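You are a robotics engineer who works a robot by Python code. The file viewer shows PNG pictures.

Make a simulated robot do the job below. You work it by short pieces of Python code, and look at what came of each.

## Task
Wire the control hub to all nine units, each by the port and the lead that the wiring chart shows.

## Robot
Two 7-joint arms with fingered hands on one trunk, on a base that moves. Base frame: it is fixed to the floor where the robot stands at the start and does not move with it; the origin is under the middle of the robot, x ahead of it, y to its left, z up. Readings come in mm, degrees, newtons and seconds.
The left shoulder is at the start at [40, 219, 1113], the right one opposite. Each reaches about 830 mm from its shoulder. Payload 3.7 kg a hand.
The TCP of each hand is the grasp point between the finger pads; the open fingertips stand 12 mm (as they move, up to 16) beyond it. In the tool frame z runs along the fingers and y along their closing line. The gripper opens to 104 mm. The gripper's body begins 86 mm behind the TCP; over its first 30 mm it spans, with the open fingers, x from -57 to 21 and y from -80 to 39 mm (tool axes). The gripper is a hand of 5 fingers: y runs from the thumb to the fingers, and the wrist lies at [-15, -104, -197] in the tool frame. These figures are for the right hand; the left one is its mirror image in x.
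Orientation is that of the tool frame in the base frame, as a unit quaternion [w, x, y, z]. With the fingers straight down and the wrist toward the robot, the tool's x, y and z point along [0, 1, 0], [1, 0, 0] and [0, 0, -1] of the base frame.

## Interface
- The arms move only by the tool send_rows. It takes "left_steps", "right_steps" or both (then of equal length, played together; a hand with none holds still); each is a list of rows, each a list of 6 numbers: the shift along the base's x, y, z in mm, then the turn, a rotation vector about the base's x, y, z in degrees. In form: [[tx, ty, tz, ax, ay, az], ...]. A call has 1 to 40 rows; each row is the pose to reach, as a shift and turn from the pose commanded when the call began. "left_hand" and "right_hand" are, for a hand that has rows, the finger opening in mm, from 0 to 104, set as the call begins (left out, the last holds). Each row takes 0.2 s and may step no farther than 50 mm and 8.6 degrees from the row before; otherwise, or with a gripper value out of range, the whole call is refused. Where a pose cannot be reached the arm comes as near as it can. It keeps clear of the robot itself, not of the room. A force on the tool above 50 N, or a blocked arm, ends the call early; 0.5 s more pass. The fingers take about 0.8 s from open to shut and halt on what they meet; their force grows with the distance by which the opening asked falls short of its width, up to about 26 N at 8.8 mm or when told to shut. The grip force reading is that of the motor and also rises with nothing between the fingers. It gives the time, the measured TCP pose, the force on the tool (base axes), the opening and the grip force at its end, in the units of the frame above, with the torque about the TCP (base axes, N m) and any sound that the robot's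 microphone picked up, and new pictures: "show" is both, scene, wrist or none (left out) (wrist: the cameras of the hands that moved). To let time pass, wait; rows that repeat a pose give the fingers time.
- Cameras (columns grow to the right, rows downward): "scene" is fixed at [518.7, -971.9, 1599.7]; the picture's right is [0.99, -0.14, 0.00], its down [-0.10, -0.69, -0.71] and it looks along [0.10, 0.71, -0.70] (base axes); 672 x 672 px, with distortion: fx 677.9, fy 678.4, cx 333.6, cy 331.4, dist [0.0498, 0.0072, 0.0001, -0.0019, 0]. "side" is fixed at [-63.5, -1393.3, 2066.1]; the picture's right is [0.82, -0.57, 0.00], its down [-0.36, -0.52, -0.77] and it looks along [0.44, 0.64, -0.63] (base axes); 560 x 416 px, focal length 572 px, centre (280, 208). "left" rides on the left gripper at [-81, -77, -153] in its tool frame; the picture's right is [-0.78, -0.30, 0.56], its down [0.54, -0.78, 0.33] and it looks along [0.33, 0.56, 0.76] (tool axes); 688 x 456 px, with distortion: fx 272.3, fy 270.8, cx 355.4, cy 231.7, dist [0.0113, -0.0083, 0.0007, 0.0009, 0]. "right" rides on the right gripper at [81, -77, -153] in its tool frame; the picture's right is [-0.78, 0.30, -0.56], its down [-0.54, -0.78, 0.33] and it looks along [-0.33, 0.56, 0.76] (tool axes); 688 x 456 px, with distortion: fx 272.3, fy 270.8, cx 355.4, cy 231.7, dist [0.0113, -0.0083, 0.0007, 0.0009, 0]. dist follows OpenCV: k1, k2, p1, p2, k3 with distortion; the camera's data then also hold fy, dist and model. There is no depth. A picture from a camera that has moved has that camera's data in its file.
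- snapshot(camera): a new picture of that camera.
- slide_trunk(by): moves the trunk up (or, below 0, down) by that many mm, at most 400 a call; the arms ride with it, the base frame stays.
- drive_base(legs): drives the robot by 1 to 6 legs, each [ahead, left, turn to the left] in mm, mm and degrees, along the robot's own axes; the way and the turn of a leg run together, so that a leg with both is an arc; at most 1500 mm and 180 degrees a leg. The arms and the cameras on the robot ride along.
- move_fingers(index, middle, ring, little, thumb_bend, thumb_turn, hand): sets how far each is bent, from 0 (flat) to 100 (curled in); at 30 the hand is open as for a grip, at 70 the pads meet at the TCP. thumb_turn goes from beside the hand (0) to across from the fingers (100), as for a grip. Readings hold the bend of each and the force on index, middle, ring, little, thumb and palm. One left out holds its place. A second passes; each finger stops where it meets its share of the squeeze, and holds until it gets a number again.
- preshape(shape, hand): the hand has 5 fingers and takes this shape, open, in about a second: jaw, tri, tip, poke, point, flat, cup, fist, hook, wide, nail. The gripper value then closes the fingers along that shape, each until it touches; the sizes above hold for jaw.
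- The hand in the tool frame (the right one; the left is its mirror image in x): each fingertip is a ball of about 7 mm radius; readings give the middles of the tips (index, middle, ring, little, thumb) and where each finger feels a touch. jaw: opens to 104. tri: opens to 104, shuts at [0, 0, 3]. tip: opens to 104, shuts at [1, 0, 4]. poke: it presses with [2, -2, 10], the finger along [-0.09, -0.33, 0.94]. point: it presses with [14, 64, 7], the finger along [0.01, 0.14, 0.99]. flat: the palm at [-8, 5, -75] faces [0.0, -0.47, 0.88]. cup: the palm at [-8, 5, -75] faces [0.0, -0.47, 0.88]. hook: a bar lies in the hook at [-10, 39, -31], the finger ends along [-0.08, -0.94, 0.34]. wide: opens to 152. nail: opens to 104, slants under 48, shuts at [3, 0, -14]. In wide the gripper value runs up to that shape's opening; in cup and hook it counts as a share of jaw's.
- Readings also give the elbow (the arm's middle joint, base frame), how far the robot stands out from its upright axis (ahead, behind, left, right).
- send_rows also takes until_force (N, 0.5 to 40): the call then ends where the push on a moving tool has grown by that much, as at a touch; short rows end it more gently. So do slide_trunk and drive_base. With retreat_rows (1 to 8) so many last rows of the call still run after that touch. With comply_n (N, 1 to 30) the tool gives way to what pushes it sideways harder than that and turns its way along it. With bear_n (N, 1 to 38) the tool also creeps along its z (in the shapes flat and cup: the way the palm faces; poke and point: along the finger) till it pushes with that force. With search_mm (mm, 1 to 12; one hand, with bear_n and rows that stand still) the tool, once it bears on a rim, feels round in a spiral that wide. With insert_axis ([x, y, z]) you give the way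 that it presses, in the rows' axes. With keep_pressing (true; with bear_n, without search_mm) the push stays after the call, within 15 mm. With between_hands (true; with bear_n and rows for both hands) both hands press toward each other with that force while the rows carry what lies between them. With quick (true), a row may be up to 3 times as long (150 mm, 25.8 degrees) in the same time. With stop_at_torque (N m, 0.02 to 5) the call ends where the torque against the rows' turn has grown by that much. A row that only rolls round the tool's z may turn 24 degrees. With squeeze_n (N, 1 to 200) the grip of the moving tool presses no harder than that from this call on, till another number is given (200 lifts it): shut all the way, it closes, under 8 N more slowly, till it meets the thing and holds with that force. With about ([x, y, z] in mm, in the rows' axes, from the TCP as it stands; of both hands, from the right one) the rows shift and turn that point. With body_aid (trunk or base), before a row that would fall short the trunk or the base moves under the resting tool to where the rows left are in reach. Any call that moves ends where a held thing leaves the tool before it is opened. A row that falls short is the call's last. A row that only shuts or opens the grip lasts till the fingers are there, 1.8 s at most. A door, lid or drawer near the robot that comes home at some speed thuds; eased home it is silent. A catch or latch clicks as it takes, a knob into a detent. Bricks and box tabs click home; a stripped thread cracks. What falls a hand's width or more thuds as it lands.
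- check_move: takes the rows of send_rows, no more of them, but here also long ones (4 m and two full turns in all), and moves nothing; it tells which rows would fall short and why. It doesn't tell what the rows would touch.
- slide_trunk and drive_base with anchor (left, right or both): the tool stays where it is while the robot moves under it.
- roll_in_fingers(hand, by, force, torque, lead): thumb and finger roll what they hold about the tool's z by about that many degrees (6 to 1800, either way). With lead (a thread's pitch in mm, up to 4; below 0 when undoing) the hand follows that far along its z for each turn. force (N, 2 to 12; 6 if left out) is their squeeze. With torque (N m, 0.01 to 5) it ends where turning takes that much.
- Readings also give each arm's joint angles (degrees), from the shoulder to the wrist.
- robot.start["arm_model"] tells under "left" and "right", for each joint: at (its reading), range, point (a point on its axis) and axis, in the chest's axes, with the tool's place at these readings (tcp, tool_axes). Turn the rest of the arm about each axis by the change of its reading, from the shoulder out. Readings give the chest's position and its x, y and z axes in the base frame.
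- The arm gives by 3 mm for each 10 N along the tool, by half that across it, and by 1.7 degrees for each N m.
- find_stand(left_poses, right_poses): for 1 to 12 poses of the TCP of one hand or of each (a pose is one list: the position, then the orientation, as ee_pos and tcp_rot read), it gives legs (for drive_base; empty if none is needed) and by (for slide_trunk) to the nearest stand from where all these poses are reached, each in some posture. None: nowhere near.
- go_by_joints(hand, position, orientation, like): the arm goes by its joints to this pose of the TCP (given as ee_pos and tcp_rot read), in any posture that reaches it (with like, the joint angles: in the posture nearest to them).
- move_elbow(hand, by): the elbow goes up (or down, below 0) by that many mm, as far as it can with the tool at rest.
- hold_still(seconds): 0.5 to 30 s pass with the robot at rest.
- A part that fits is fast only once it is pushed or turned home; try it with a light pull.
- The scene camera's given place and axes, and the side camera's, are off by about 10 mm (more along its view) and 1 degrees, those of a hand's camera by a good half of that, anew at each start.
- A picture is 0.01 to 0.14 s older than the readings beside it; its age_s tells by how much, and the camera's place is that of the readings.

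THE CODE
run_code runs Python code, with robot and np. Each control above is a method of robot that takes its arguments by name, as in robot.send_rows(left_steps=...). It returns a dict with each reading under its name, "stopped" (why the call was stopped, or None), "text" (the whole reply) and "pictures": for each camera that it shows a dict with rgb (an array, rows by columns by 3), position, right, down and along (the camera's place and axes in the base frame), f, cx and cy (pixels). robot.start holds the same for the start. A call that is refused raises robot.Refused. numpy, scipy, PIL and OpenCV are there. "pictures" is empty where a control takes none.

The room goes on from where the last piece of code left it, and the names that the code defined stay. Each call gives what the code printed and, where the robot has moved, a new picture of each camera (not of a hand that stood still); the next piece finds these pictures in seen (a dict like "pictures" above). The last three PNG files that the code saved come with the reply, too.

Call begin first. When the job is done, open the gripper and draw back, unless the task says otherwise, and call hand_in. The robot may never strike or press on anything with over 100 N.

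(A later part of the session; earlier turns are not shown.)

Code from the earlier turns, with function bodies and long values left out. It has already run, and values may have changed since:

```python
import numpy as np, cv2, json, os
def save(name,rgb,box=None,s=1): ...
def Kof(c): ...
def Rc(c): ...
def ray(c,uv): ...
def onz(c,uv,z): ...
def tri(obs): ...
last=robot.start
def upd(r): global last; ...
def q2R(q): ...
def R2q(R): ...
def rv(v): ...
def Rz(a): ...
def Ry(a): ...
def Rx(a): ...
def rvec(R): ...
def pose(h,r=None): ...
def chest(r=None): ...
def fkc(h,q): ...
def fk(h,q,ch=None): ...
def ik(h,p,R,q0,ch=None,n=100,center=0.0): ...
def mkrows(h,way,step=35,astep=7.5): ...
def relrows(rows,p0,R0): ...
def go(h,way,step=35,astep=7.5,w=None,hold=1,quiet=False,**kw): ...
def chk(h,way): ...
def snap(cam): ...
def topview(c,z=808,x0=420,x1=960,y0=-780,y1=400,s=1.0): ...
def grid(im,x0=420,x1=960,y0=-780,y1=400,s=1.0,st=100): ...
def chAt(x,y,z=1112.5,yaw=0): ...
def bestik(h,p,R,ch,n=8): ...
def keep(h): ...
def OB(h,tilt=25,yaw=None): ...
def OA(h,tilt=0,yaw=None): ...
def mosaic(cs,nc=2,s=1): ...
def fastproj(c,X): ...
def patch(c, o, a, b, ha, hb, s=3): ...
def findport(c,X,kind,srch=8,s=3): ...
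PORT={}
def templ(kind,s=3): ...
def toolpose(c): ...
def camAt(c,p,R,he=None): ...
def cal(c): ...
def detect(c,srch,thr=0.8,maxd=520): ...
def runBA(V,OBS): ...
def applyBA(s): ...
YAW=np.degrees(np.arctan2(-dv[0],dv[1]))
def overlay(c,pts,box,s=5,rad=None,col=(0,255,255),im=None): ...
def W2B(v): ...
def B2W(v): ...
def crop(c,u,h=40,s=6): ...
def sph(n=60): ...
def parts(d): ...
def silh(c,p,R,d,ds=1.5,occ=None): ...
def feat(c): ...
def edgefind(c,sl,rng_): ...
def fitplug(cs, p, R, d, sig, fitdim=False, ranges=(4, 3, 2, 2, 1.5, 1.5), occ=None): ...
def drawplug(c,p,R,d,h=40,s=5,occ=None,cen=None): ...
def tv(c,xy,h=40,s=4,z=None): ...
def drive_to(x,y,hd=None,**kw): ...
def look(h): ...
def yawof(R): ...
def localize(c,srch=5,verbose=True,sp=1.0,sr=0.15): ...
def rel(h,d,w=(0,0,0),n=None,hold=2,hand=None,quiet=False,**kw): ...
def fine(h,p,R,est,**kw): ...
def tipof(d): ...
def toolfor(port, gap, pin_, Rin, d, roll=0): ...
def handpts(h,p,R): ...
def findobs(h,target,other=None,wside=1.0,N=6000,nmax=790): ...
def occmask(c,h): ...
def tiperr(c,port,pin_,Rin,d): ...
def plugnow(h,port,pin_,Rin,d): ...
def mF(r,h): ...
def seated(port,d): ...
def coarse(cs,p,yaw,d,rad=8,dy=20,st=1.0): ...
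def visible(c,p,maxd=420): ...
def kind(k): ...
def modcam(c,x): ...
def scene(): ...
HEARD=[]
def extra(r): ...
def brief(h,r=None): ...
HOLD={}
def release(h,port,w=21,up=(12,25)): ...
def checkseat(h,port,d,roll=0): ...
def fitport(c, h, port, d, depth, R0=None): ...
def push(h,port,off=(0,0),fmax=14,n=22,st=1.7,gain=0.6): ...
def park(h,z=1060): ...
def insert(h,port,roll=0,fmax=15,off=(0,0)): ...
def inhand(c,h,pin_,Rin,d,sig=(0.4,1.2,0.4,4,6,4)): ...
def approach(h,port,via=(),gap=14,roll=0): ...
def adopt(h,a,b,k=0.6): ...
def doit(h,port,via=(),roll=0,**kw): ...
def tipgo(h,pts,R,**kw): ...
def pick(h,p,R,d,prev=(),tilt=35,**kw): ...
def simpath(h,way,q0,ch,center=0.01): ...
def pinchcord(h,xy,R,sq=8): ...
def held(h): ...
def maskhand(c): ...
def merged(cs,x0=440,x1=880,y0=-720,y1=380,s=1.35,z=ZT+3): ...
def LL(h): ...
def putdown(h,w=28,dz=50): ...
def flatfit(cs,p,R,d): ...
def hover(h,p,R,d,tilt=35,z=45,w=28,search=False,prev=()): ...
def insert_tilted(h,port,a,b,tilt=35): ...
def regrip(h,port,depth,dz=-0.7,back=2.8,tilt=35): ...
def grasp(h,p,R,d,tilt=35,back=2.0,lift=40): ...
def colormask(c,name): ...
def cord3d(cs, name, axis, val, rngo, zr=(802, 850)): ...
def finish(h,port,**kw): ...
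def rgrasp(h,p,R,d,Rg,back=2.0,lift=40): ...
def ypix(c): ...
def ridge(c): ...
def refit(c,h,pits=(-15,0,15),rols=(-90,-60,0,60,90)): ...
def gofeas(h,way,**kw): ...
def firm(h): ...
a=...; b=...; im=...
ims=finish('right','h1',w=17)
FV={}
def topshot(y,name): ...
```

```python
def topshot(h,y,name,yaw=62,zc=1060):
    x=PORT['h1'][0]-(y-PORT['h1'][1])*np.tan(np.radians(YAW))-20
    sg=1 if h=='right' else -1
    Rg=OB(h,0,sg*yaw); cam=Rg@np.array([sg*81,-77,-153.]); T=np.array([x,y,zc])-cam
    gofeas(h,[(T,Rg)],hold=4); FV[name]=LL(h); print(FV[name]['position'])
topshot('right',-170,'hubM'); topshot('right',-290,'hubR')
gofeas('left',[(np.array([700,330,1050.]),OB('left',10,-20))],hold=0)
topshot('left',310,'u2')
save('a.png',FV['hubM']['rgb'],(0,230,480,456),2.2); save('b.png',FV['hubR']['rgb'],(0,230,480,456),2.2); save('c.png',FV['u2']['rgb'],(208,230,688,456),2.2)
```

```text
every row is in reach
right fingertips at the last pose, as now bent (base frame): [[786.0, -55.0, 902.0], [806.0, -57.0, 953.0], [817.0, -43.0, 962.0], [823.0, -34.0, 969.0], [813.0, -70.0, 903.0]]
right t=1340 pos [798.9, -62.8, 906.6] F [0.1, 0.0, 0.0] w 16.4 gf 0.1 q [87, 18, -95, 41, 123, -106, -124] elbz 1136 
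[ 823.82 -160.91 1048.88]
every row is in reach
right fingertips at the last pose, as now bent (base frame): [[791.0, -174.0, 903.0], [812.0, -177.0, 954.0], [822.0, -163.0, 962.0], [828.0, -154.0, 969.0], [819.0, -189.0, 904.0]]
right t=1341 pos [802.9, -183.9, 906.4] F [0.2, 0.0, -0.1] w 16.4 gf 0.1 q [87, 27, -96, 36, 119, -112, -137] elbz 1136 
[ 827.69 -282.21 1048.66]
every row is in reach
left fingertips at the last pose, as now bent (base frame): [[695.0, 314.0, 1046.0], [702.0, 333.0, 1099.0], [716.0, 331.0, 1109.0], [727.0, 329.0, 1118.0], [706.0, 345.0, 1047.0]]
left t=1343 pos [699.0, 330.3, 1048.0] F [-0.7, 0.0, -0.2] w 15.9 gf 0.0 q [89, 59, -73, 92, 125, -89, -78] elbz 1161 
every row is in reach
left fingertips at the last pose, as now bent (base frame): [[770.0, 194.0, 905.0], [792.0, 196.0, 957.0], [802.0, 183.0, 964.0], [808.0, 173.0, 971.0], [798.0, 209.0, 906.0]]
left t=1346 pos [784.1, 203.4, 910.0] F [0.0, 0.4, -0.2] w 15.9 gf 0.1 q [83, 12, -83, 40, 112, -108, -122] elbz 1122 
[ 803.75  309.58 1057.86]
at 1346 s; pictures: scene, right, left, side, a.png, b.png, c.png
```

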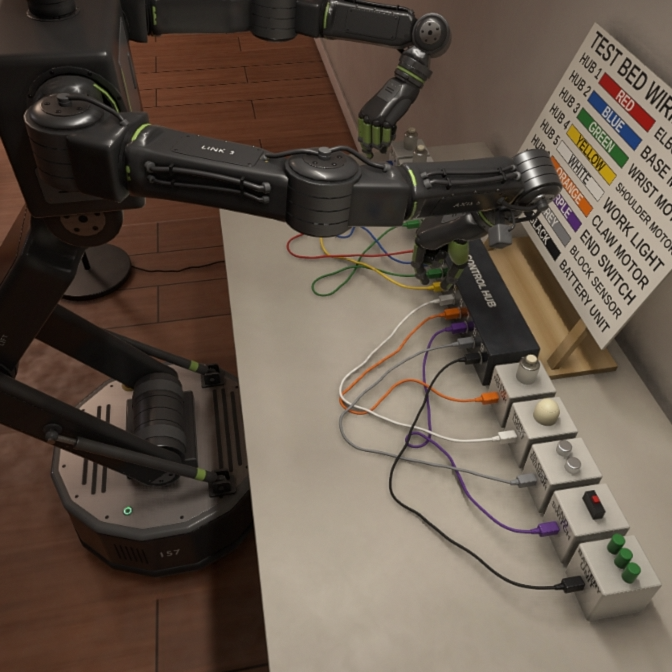

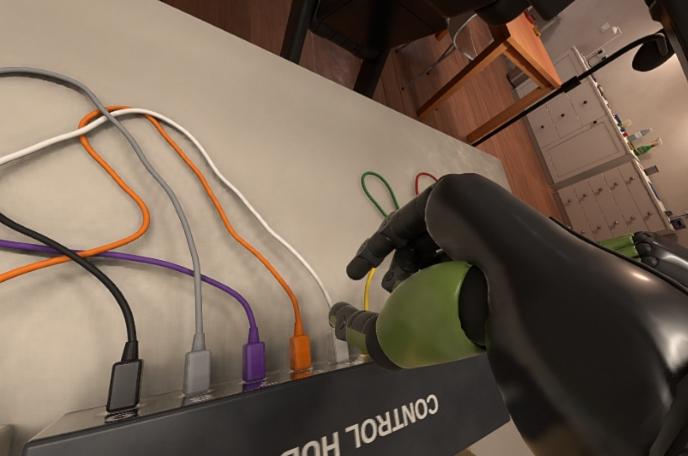

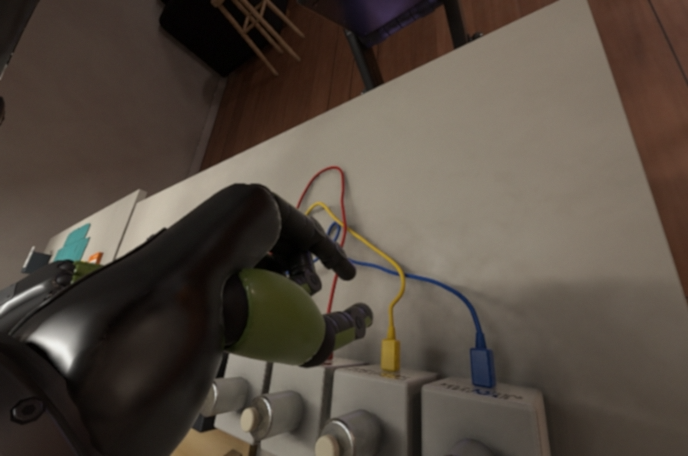

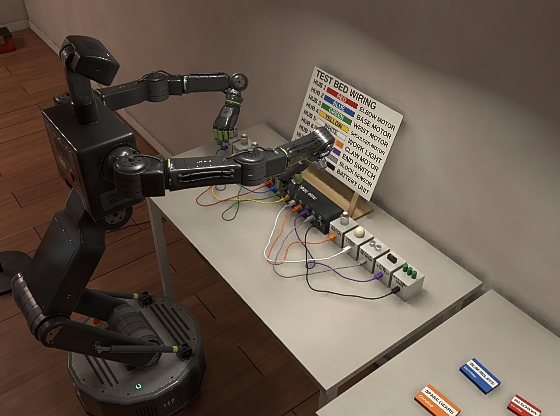

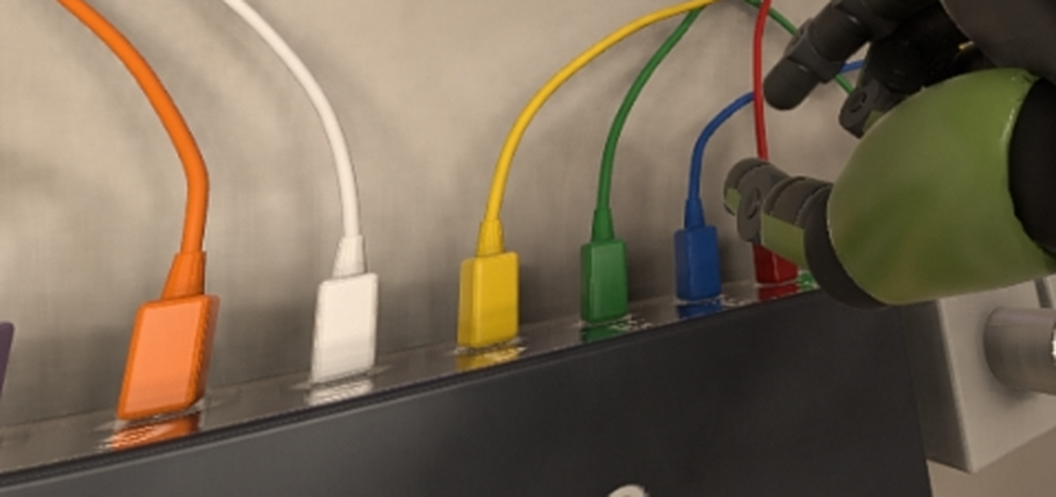

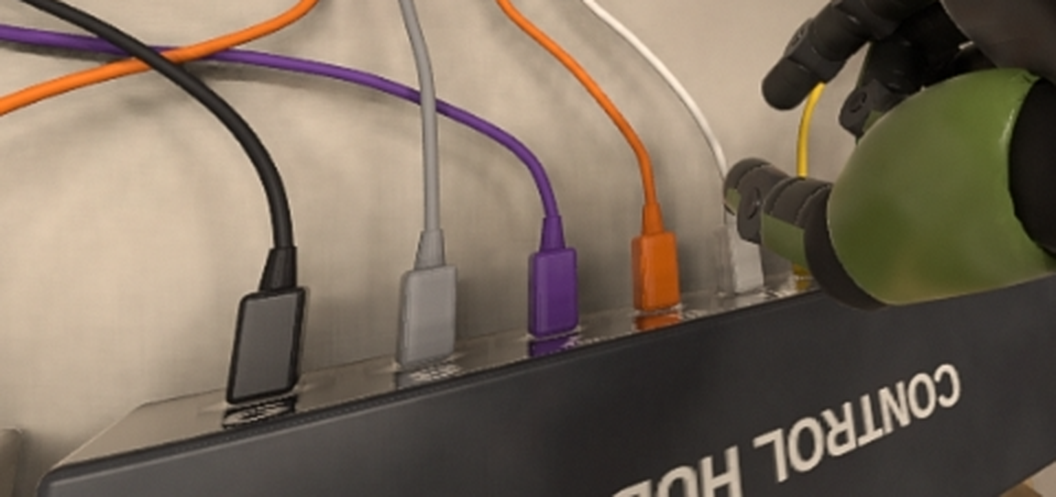

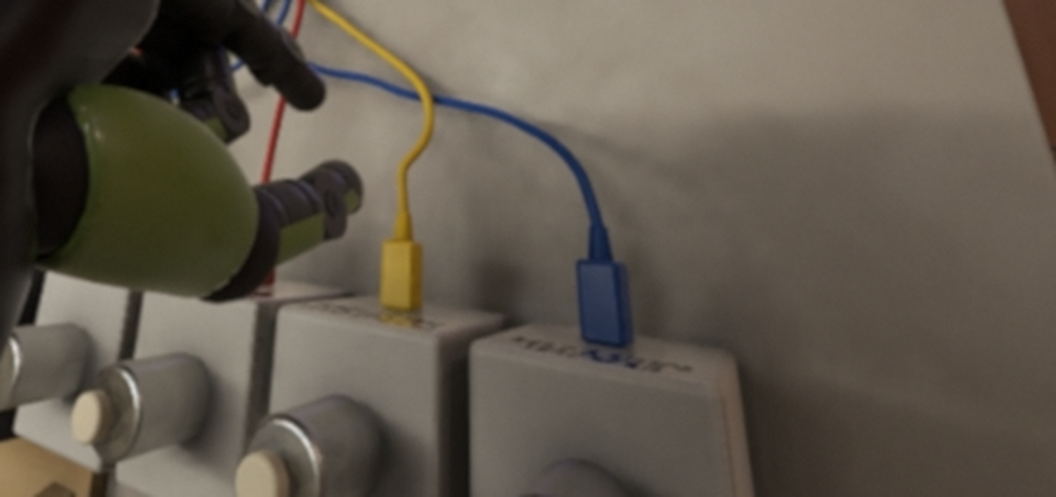

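```python
gofeas('right',[(np.array([740,-230,990.]),OB('right',10,30))],hold=0)
topshot('left',190,'u1')
gofeas('left',[(np.array([730,150,990.]),OB('left',10,-30)),(np.array([700,400,1100.]),OB('left',20,0))],hold=0)
drive_to(262,-330,None)
topshot('right',-470,'u3'); topshot('right',-650,'u4')
save('a.png',FV['u1']['rgb'],(208,230,688,456),2.2); save('b.png',FV['u3']['rgb'],(0,230,480,456),2.2); save('c.png',FV['u4']['rgb'],(0,230,480,456),2.2)
```

```text
every row is in reach
right fingertips at the last pose, as now bent (base frame): [[735.0, -213.0, 988.0], [743.0, -230.0, 1039.0], [758.0, -225.0, 1050.0], [767.0, -221.0, 1059.0], [750.0, -240.0, 989.0]]
right t=1348 pos [740.2, -227.3, 991.2] F [-0.1, 0.1, -0.6] w 16.4 gf 0.1 q [90, 62, -85, 80, 127, -92, -100] elbz 1164 
left hand would fall short: row 3 (row 3: the arm is stretched; short by 17.0 mm and 0.0 degrees; no clear posture reaches the last pose from here; it does with the base 100.0 mm ahead and 0.0 to the left; it does with the tool turned by [-4.0, -14.0, 0.0] degrees about the base axes; with body_aid the robot looks for a place from which the rows are in reach)
left fingertips at the last pose, as now bent (base frame): [[775.0, 73.0, 903.0], [797.0, 74.0, 955.0], [807.0, 62.0, 962.0], [813.0, 52.0, 969.0], [803.0, 88.0, 904.0]]
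Traceback (most recent call last):
  File "code158", line 2, in <module>
    topshot('left',190,'u1')
    ~~~~~~~^^^^^^^^^^^^^^^^^
  File "code157", line 5, in topshot
    gofeas(h,[(T,Rg)],hold=4); FV[name]=LL(h); print(FV[name]['position'])
    ~~~~~~^^^^^^^^^^^^^^^^^^^
  File "code137", line 4, in gofeas
    raise RuntimeError('not in reach')
RuntimeError: not in reach
at 1348 s; pictures: scene, right, side
```

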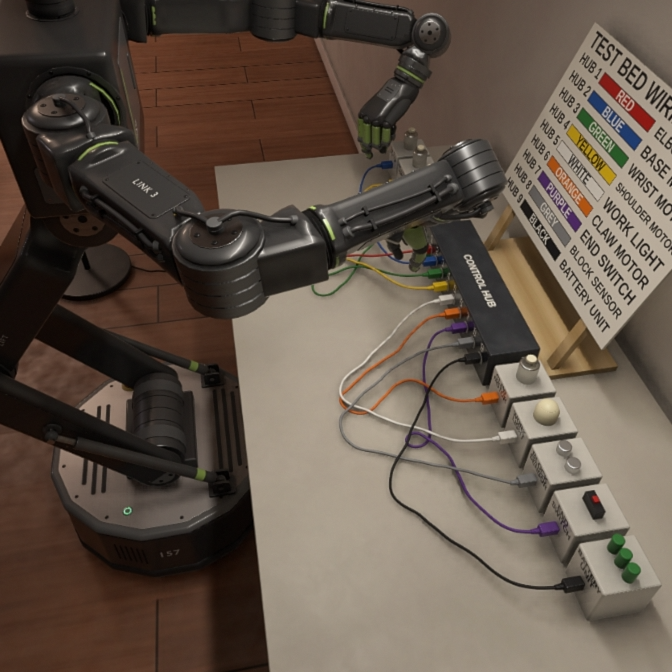

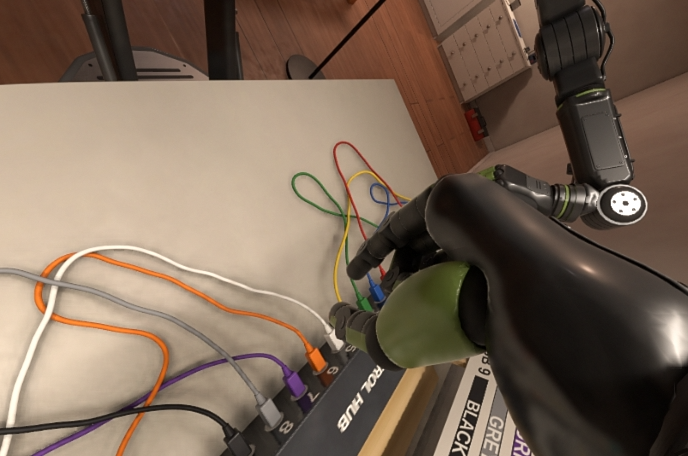

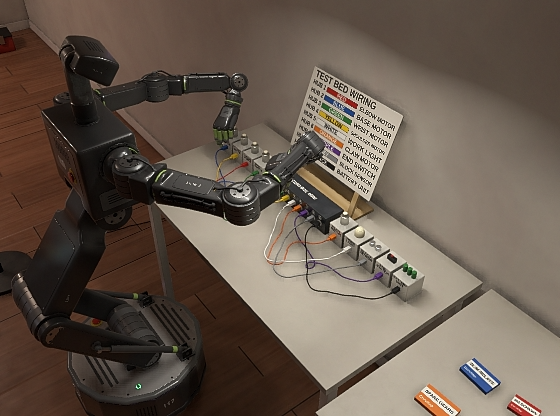

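```python
gofeas('left',[(np.array([730,230,990.]),OB('left',10,-30))],hold=0)
drive_to(262,-90,None)
topshot('left',170,'u1',yaw=55)
gofeas('left',[(np.array([730,90,990.]),OB('left',10,-30)),(np.array([680,260,1100.]),OB('left',20,0))],hold=0)
drive_to(262,-330,None)
topshot('right',-480,'u3',yaw=55); topshot('right',-660,'u4',yaw=55)
save('a.png',FV['u1']['rgb'],(208,230,688,456),2.2); save('b.png',FV['u3']['rgb'],(0,230,480,456),2.2); save('c.png',FV['u4']['rgb'],(0,230,480,456),2.2)
```

```text
every row is in reach
left fingertips at the last pose, as now bent (base frame): [[724.0, 214.0, 986.0], [734.0, 231.0, 1039.0], [748.0, 227.0, 1048.0], [758.0, 222.0, 1057.0], [740.0, 242.0, 987.0]]
left t=1350 pos [732.1, 228.6, 990.3] F [0.2, 0.0, 0.0] w 15.9 gf 0.1 q [82, 42, -73, 86, 118, -85, -81] elbz 1136 
base [260.5, -93.2, 2.5] None chest [264.0, -94.7, 1164.1]
every row is in reach
left fingertips at the last pose, as now bent (base frame): [[790.0, 51.0, 903.0], [811.0, 55.0, 955.0], [823.0, 43.0, 962.0], [830.0, 34.0, 969.0], [816.0, 69.0, 904.0]]
left t=1354 pos [804.2, 61.8, 908.1] F [0.0, 0.2, -0.1] w 15.9 gf 0.0 q [83, 6, -81, 22, 109, -110, -127] elbz 1127 
[ 812.41  169.77 1055.65]
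every row is in reach
left fingertips at the last pose, as now bent (base frame): [[680.0, 242.0, 1095.0], [670.0, 262.0, 1147.0], [683.0, 265.0, 1159.0], [692.0, 266.0, 1170.0], [680.0, 274.0, 1096.0]]
left t=1356 pos [676.8, 258.3, 1098.1] F [-0.9, -0.9, 0.5] w 15.9 gf 0.1 q [87, 77, -62, 100, 122, -83, -72] elbz 1170 
base [263.7, -321.6, 2.3] None chest [264.0, -320.4, 1164.0]
right hand would fall short: row 5 (row 5: the arm is stretched; short by 10.0 mm and 1.0 degrees; no clear posture reaches the last pose from here; it does with the base 100.0 mm ahead and 0.0 to the left; it does with the tool turned by [3.0, -15.0, 0.0] degrees about the base axes; with body_aid the robot looks for a place from which the rows are in reach)
right fingertips at the last pose, as now bent (base frame): [[812.0, -360.0, 903.0], [832.0, -364.0, 954.0], [844.0, -352.0, 962.0], [851.0, -343.0, 969.0], [837.0, -377.0, 904.0]]
Traceback (most recent call last):
  File "code159", line 6, in <module>
    topshot('right',-480,'u3',yaw=55); topshot('right',-660,'u4',yaw=55)
    ~~~~~~~^^^^^^^^^^^^^^^^^^^^^^^^^^
  File "code157", line 5, in topshot
    gofeas(h,[(T,Rg)],hold=4); FV[name]=LL(h); print(FV[name]['position'])
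    ~~~~~~^^^^^^^^^^^^^^^^^^^
  File "code137", line 4, in gofeas
    raise RuntimeError('not in reach')
RuntimeError: not in reach
at 1359 s; pictures: scene, right, left, side
```

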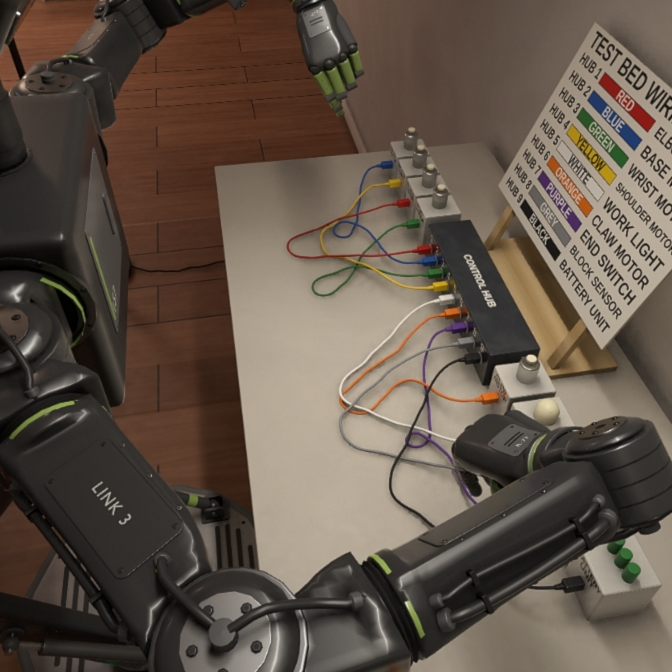

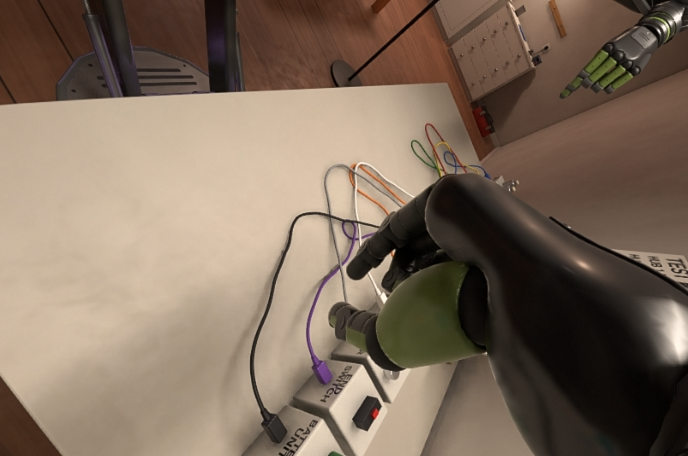

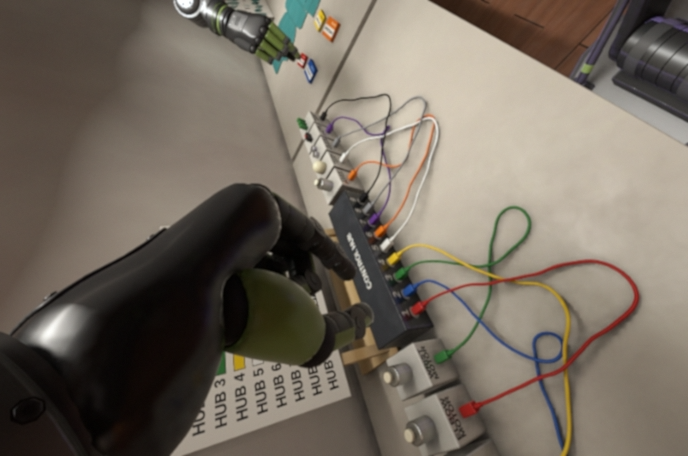

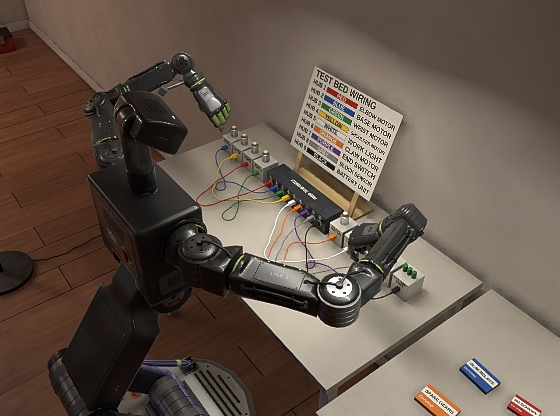

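```python
gofeas('right',[(np.array([790,-385,915.]),OB('right',0,50))],hold=4); FV['u3']=LL('right')
gofeas('right',[(np.array([800,-540,915.]),OB('right',0,50))],hold=4); FV['u4']=LL('right')
save('a.png',FV['u1']['rgb'],(208,230,688,456),2.2); save('b.png',FV['u3']['rgb'],(0,230,480,456),2.2); save('c.png',FV['u4']['rgb'],(0,230,480,456),2.2)
```

```text
every row is in reach
right fingertips at the last pose, as now bent (base frame): [[778.0, -374.0, 911.0], [798.0, -380.0, 962.0], [811.0, -369.0, 970.0], [819.0, -361.0, 977.0], [802.0, -394.0, 912.0]]
right t=1362 pos [789.6, -382.1, 914.5] F [-0.2, -0.2, 0.8] w 16.4 gf 0.1 q [86, 15, -93, 46, 125, -95, -106] elbz 1142 
every row is in reach
right fingertips at the last pose, as now bent (base frame): [[789.0, -532.0, 912.0], [808.0, -538.0, 963.0], [822.0, -527.0, 971.0], [829.0, -519.0, 978.0], [812.0, -552.0, 913.0]]
right t=1364 pos [799.9, -543.0, 917.1] F [0.0, 0.2, 0.3] w 16.4 gf 0.1 q [85, 29, -89, 43, 119, -106, -121] elbz 1139
at 1364 s; pictures: scene, right, side, a.png, b.png, c.png
```

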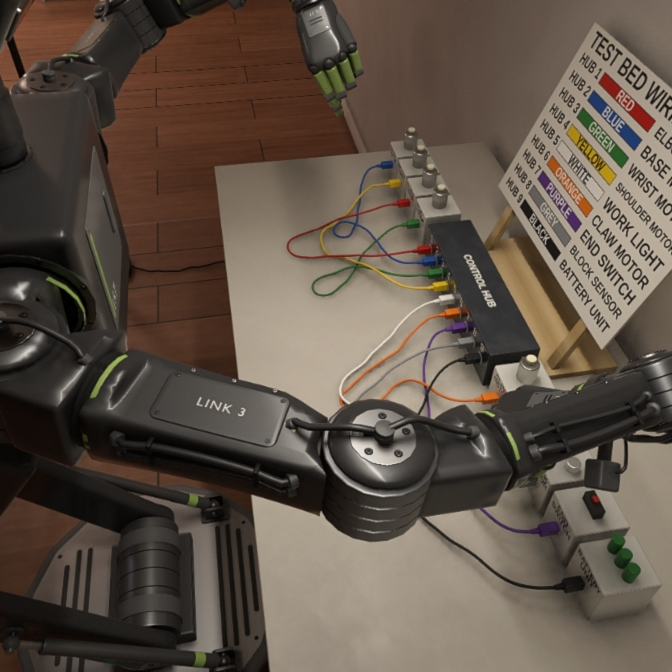

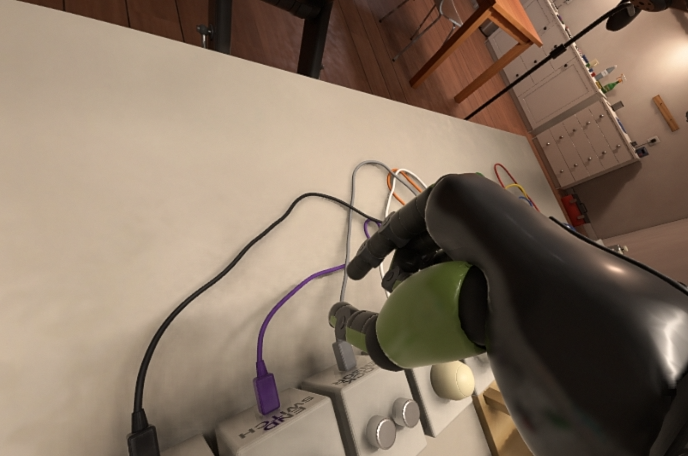

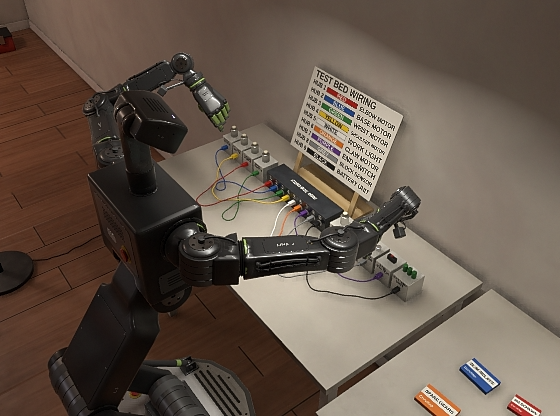

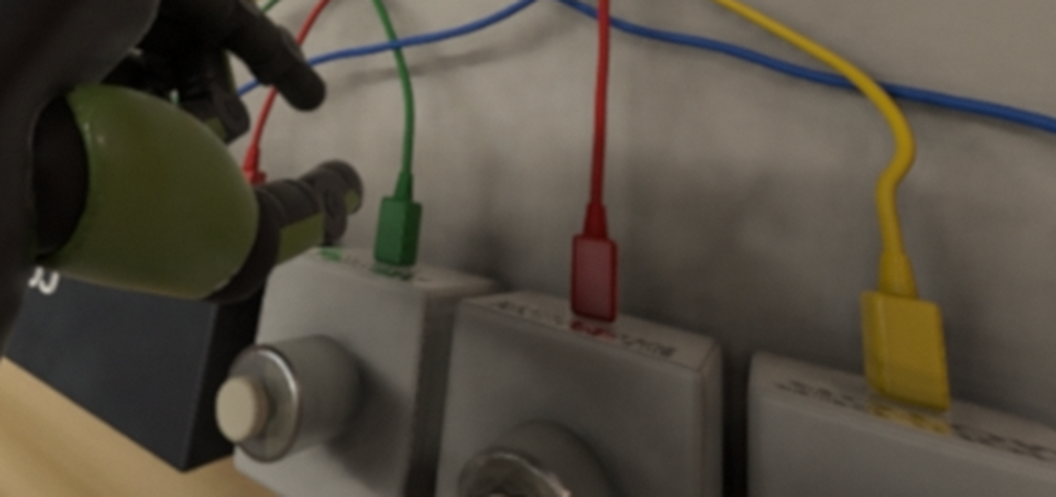

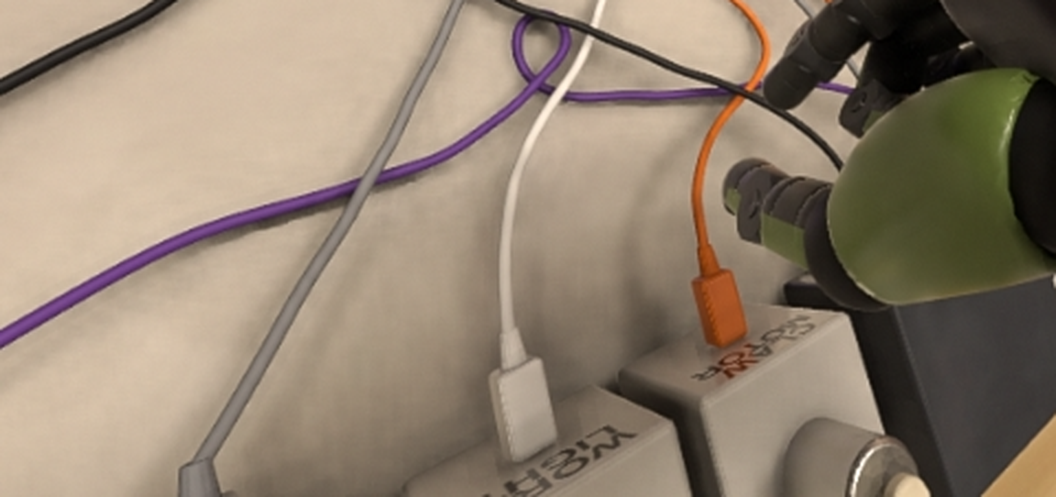

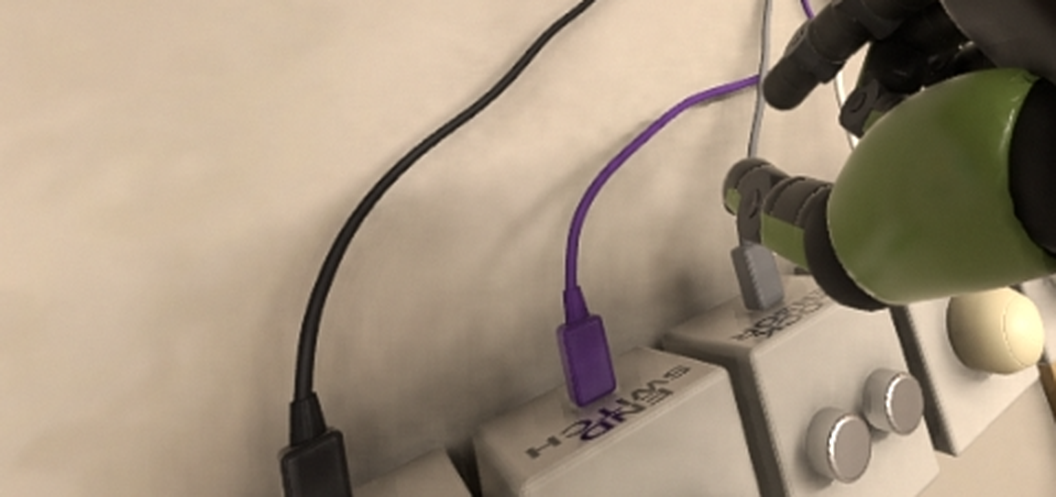

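```python
gofeas('right',[(np.array([805,-600,915.]),OB('right',0,55))],hold=4); FV['u5']=LL('right')
gofeas('right',[(np.array([740,-580,1010.]),OB('right',12,25)),(np.array([680,-650,1080.]),OB('right',20,0))],hold=1)
rel('right',[0,0,0],n=1,hold=4,hand=90); rel('left',[0,0,0],n=1,hold=4,hand=90)
drive_to(-80,-200,None)
upd(robot.hold_still(seconds=5)); brief('left'); brief('right')
sc=scene()
save('a.png',FV['u5']['rgb'],(0,230,480,456),2.2); save('b.png',sc['rgb'],(200,10,672,640),2)
print(HEARD[-25:])
```

```text
every row is in reach
right fingertips at the last pose, as now bent (base frame): [[793.0, -590.0, 910.0], [813.0, -594.0, 961.0], [825.0, -582.0, 969.0], [832.0, -574.0, 976.0], [818.0, -608.0, 911.0]]
right t=1366 pos [802.6, -599.2, 913.2] F [0.5, -0.3, 0.0] w 16.4 gf 0.1 q [84, 29, -90, 33, 115, -112, -135] elbz 1137 
every row is in reach
right fingertips at the last pose, as now bent (base frame): [[684.0, -634.0, 1077.0], [674.0, -653.0, 1127.0], [687.0, -656.0, 1141.0], [695.0, -657.0, 1151.0], [684.0, -665.0, 1078.0]]
right t=1368 pos [681.3, -651.0, 1080.4] F [-0.6, 0.4, 0.0] w 16.4 gf 0.0 q [93, 86, -74, 107, 122, -76, -72] elbz 1179 
right t=1370 pos [680.9, -651.0, 1080.5] F [-0.2, -0.5, -0.4] w 91.6 gf 0.1 q [93, 86, -74, 107, 122, -76, -72] elbz 1178 
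left t=1372 pos [678.6, 29.3, 1099.1] F [-0.3, -0.1, -0.3] w 92.6 gf 0.1 q [85, 77, -61, 100, 121, -83, -72] elbz 1170 
base [-81.2, -200.5, 3.0] None chest [-82.2, -197.8, 1169.3]
left t=1380 pos [332.7, 153.2, 1098.5] F [0.1, 0.2, 0.0] w 92.6 gf 0.0 q [85, 77, -61, 100, 121, -83, -72] elbz 1172 
right t=1380 pos [337.8, -528.2, 1081.0] F [0.7, -0.6, -0.3] w 91.7 gf 0.0 q [93, 86, -74, 107, 122, -76, -72] elbz 1178 
[(164.8, 'heard: snap'), (219.7, 'heard: snap'), (271.3, 'heard: snap'), (309.5, 'heard: snap'), (379.1, 'heard: snap'), (429.0, 'heard: snap'), (531.7, 'heard: snap'), (586.1, 'heard: snap'), (682.4, 'heard: snap'), (730.0, 'heard: snap'), (768.7, 'heard: snap'), (1021.4, 'heard: snap'), (1060.6, 'heard: snap'), (1166.1, 'heard: snap'), (1218.2, 'heard: snap'), (1277.9, 'heard: snap'), (1327.0, 'heard: snap')]
at 1380 s; pictures: scene, right, left, side, a.png, b.png
```

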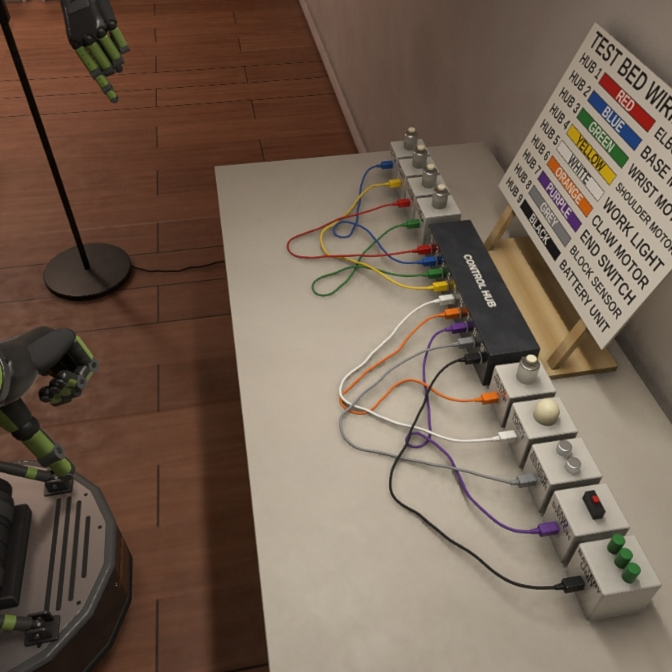

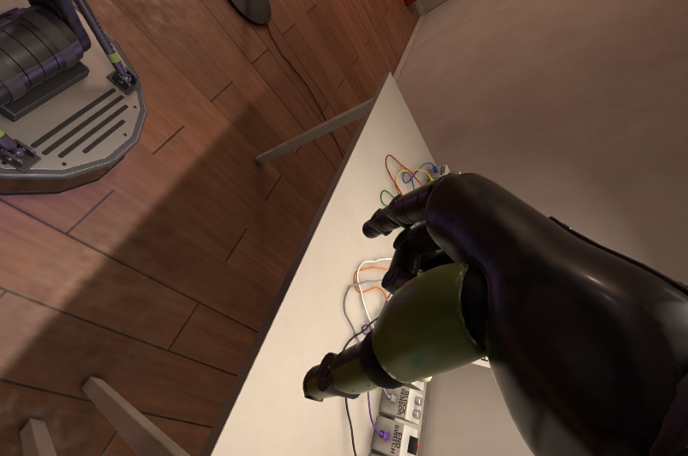

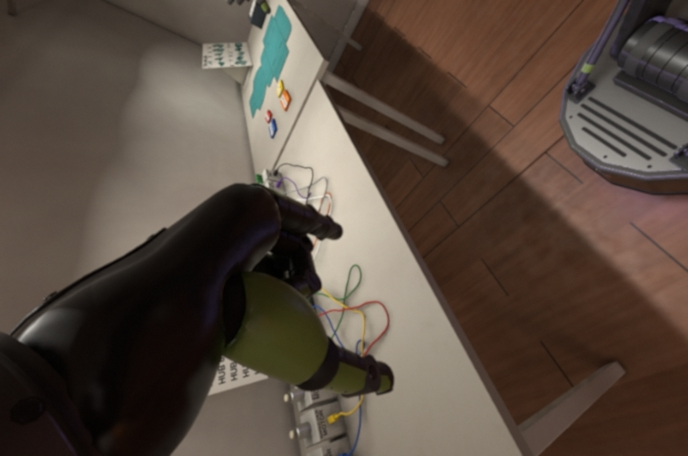

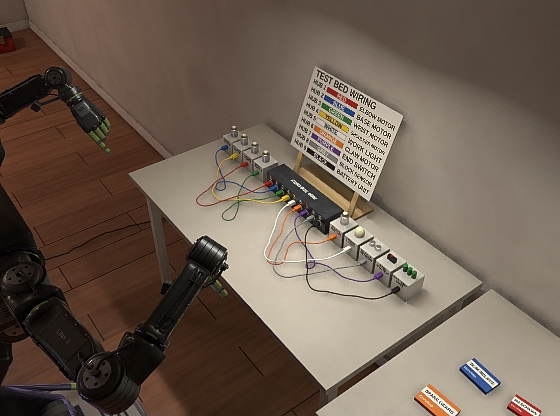

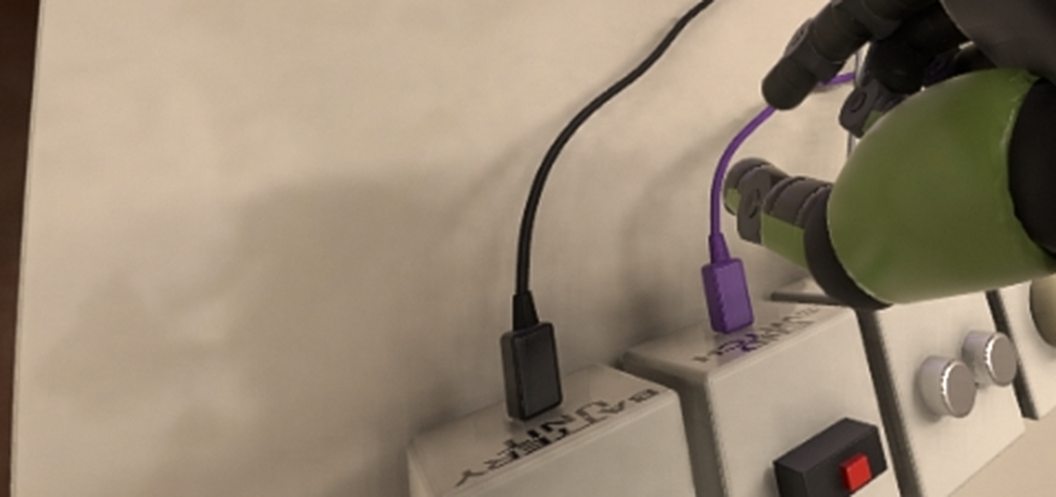

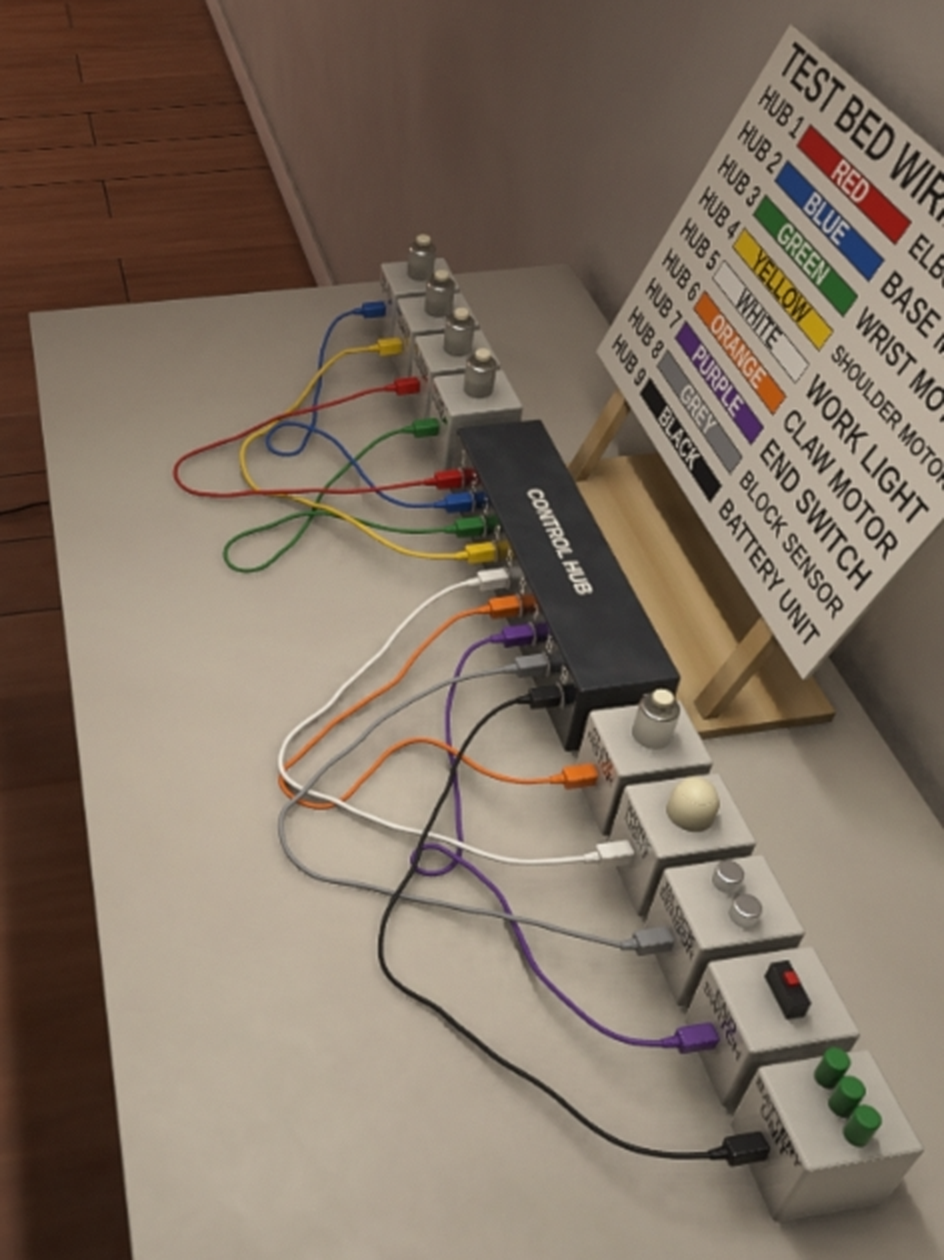

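Request:
hand_in()

```text
Handed in.
```

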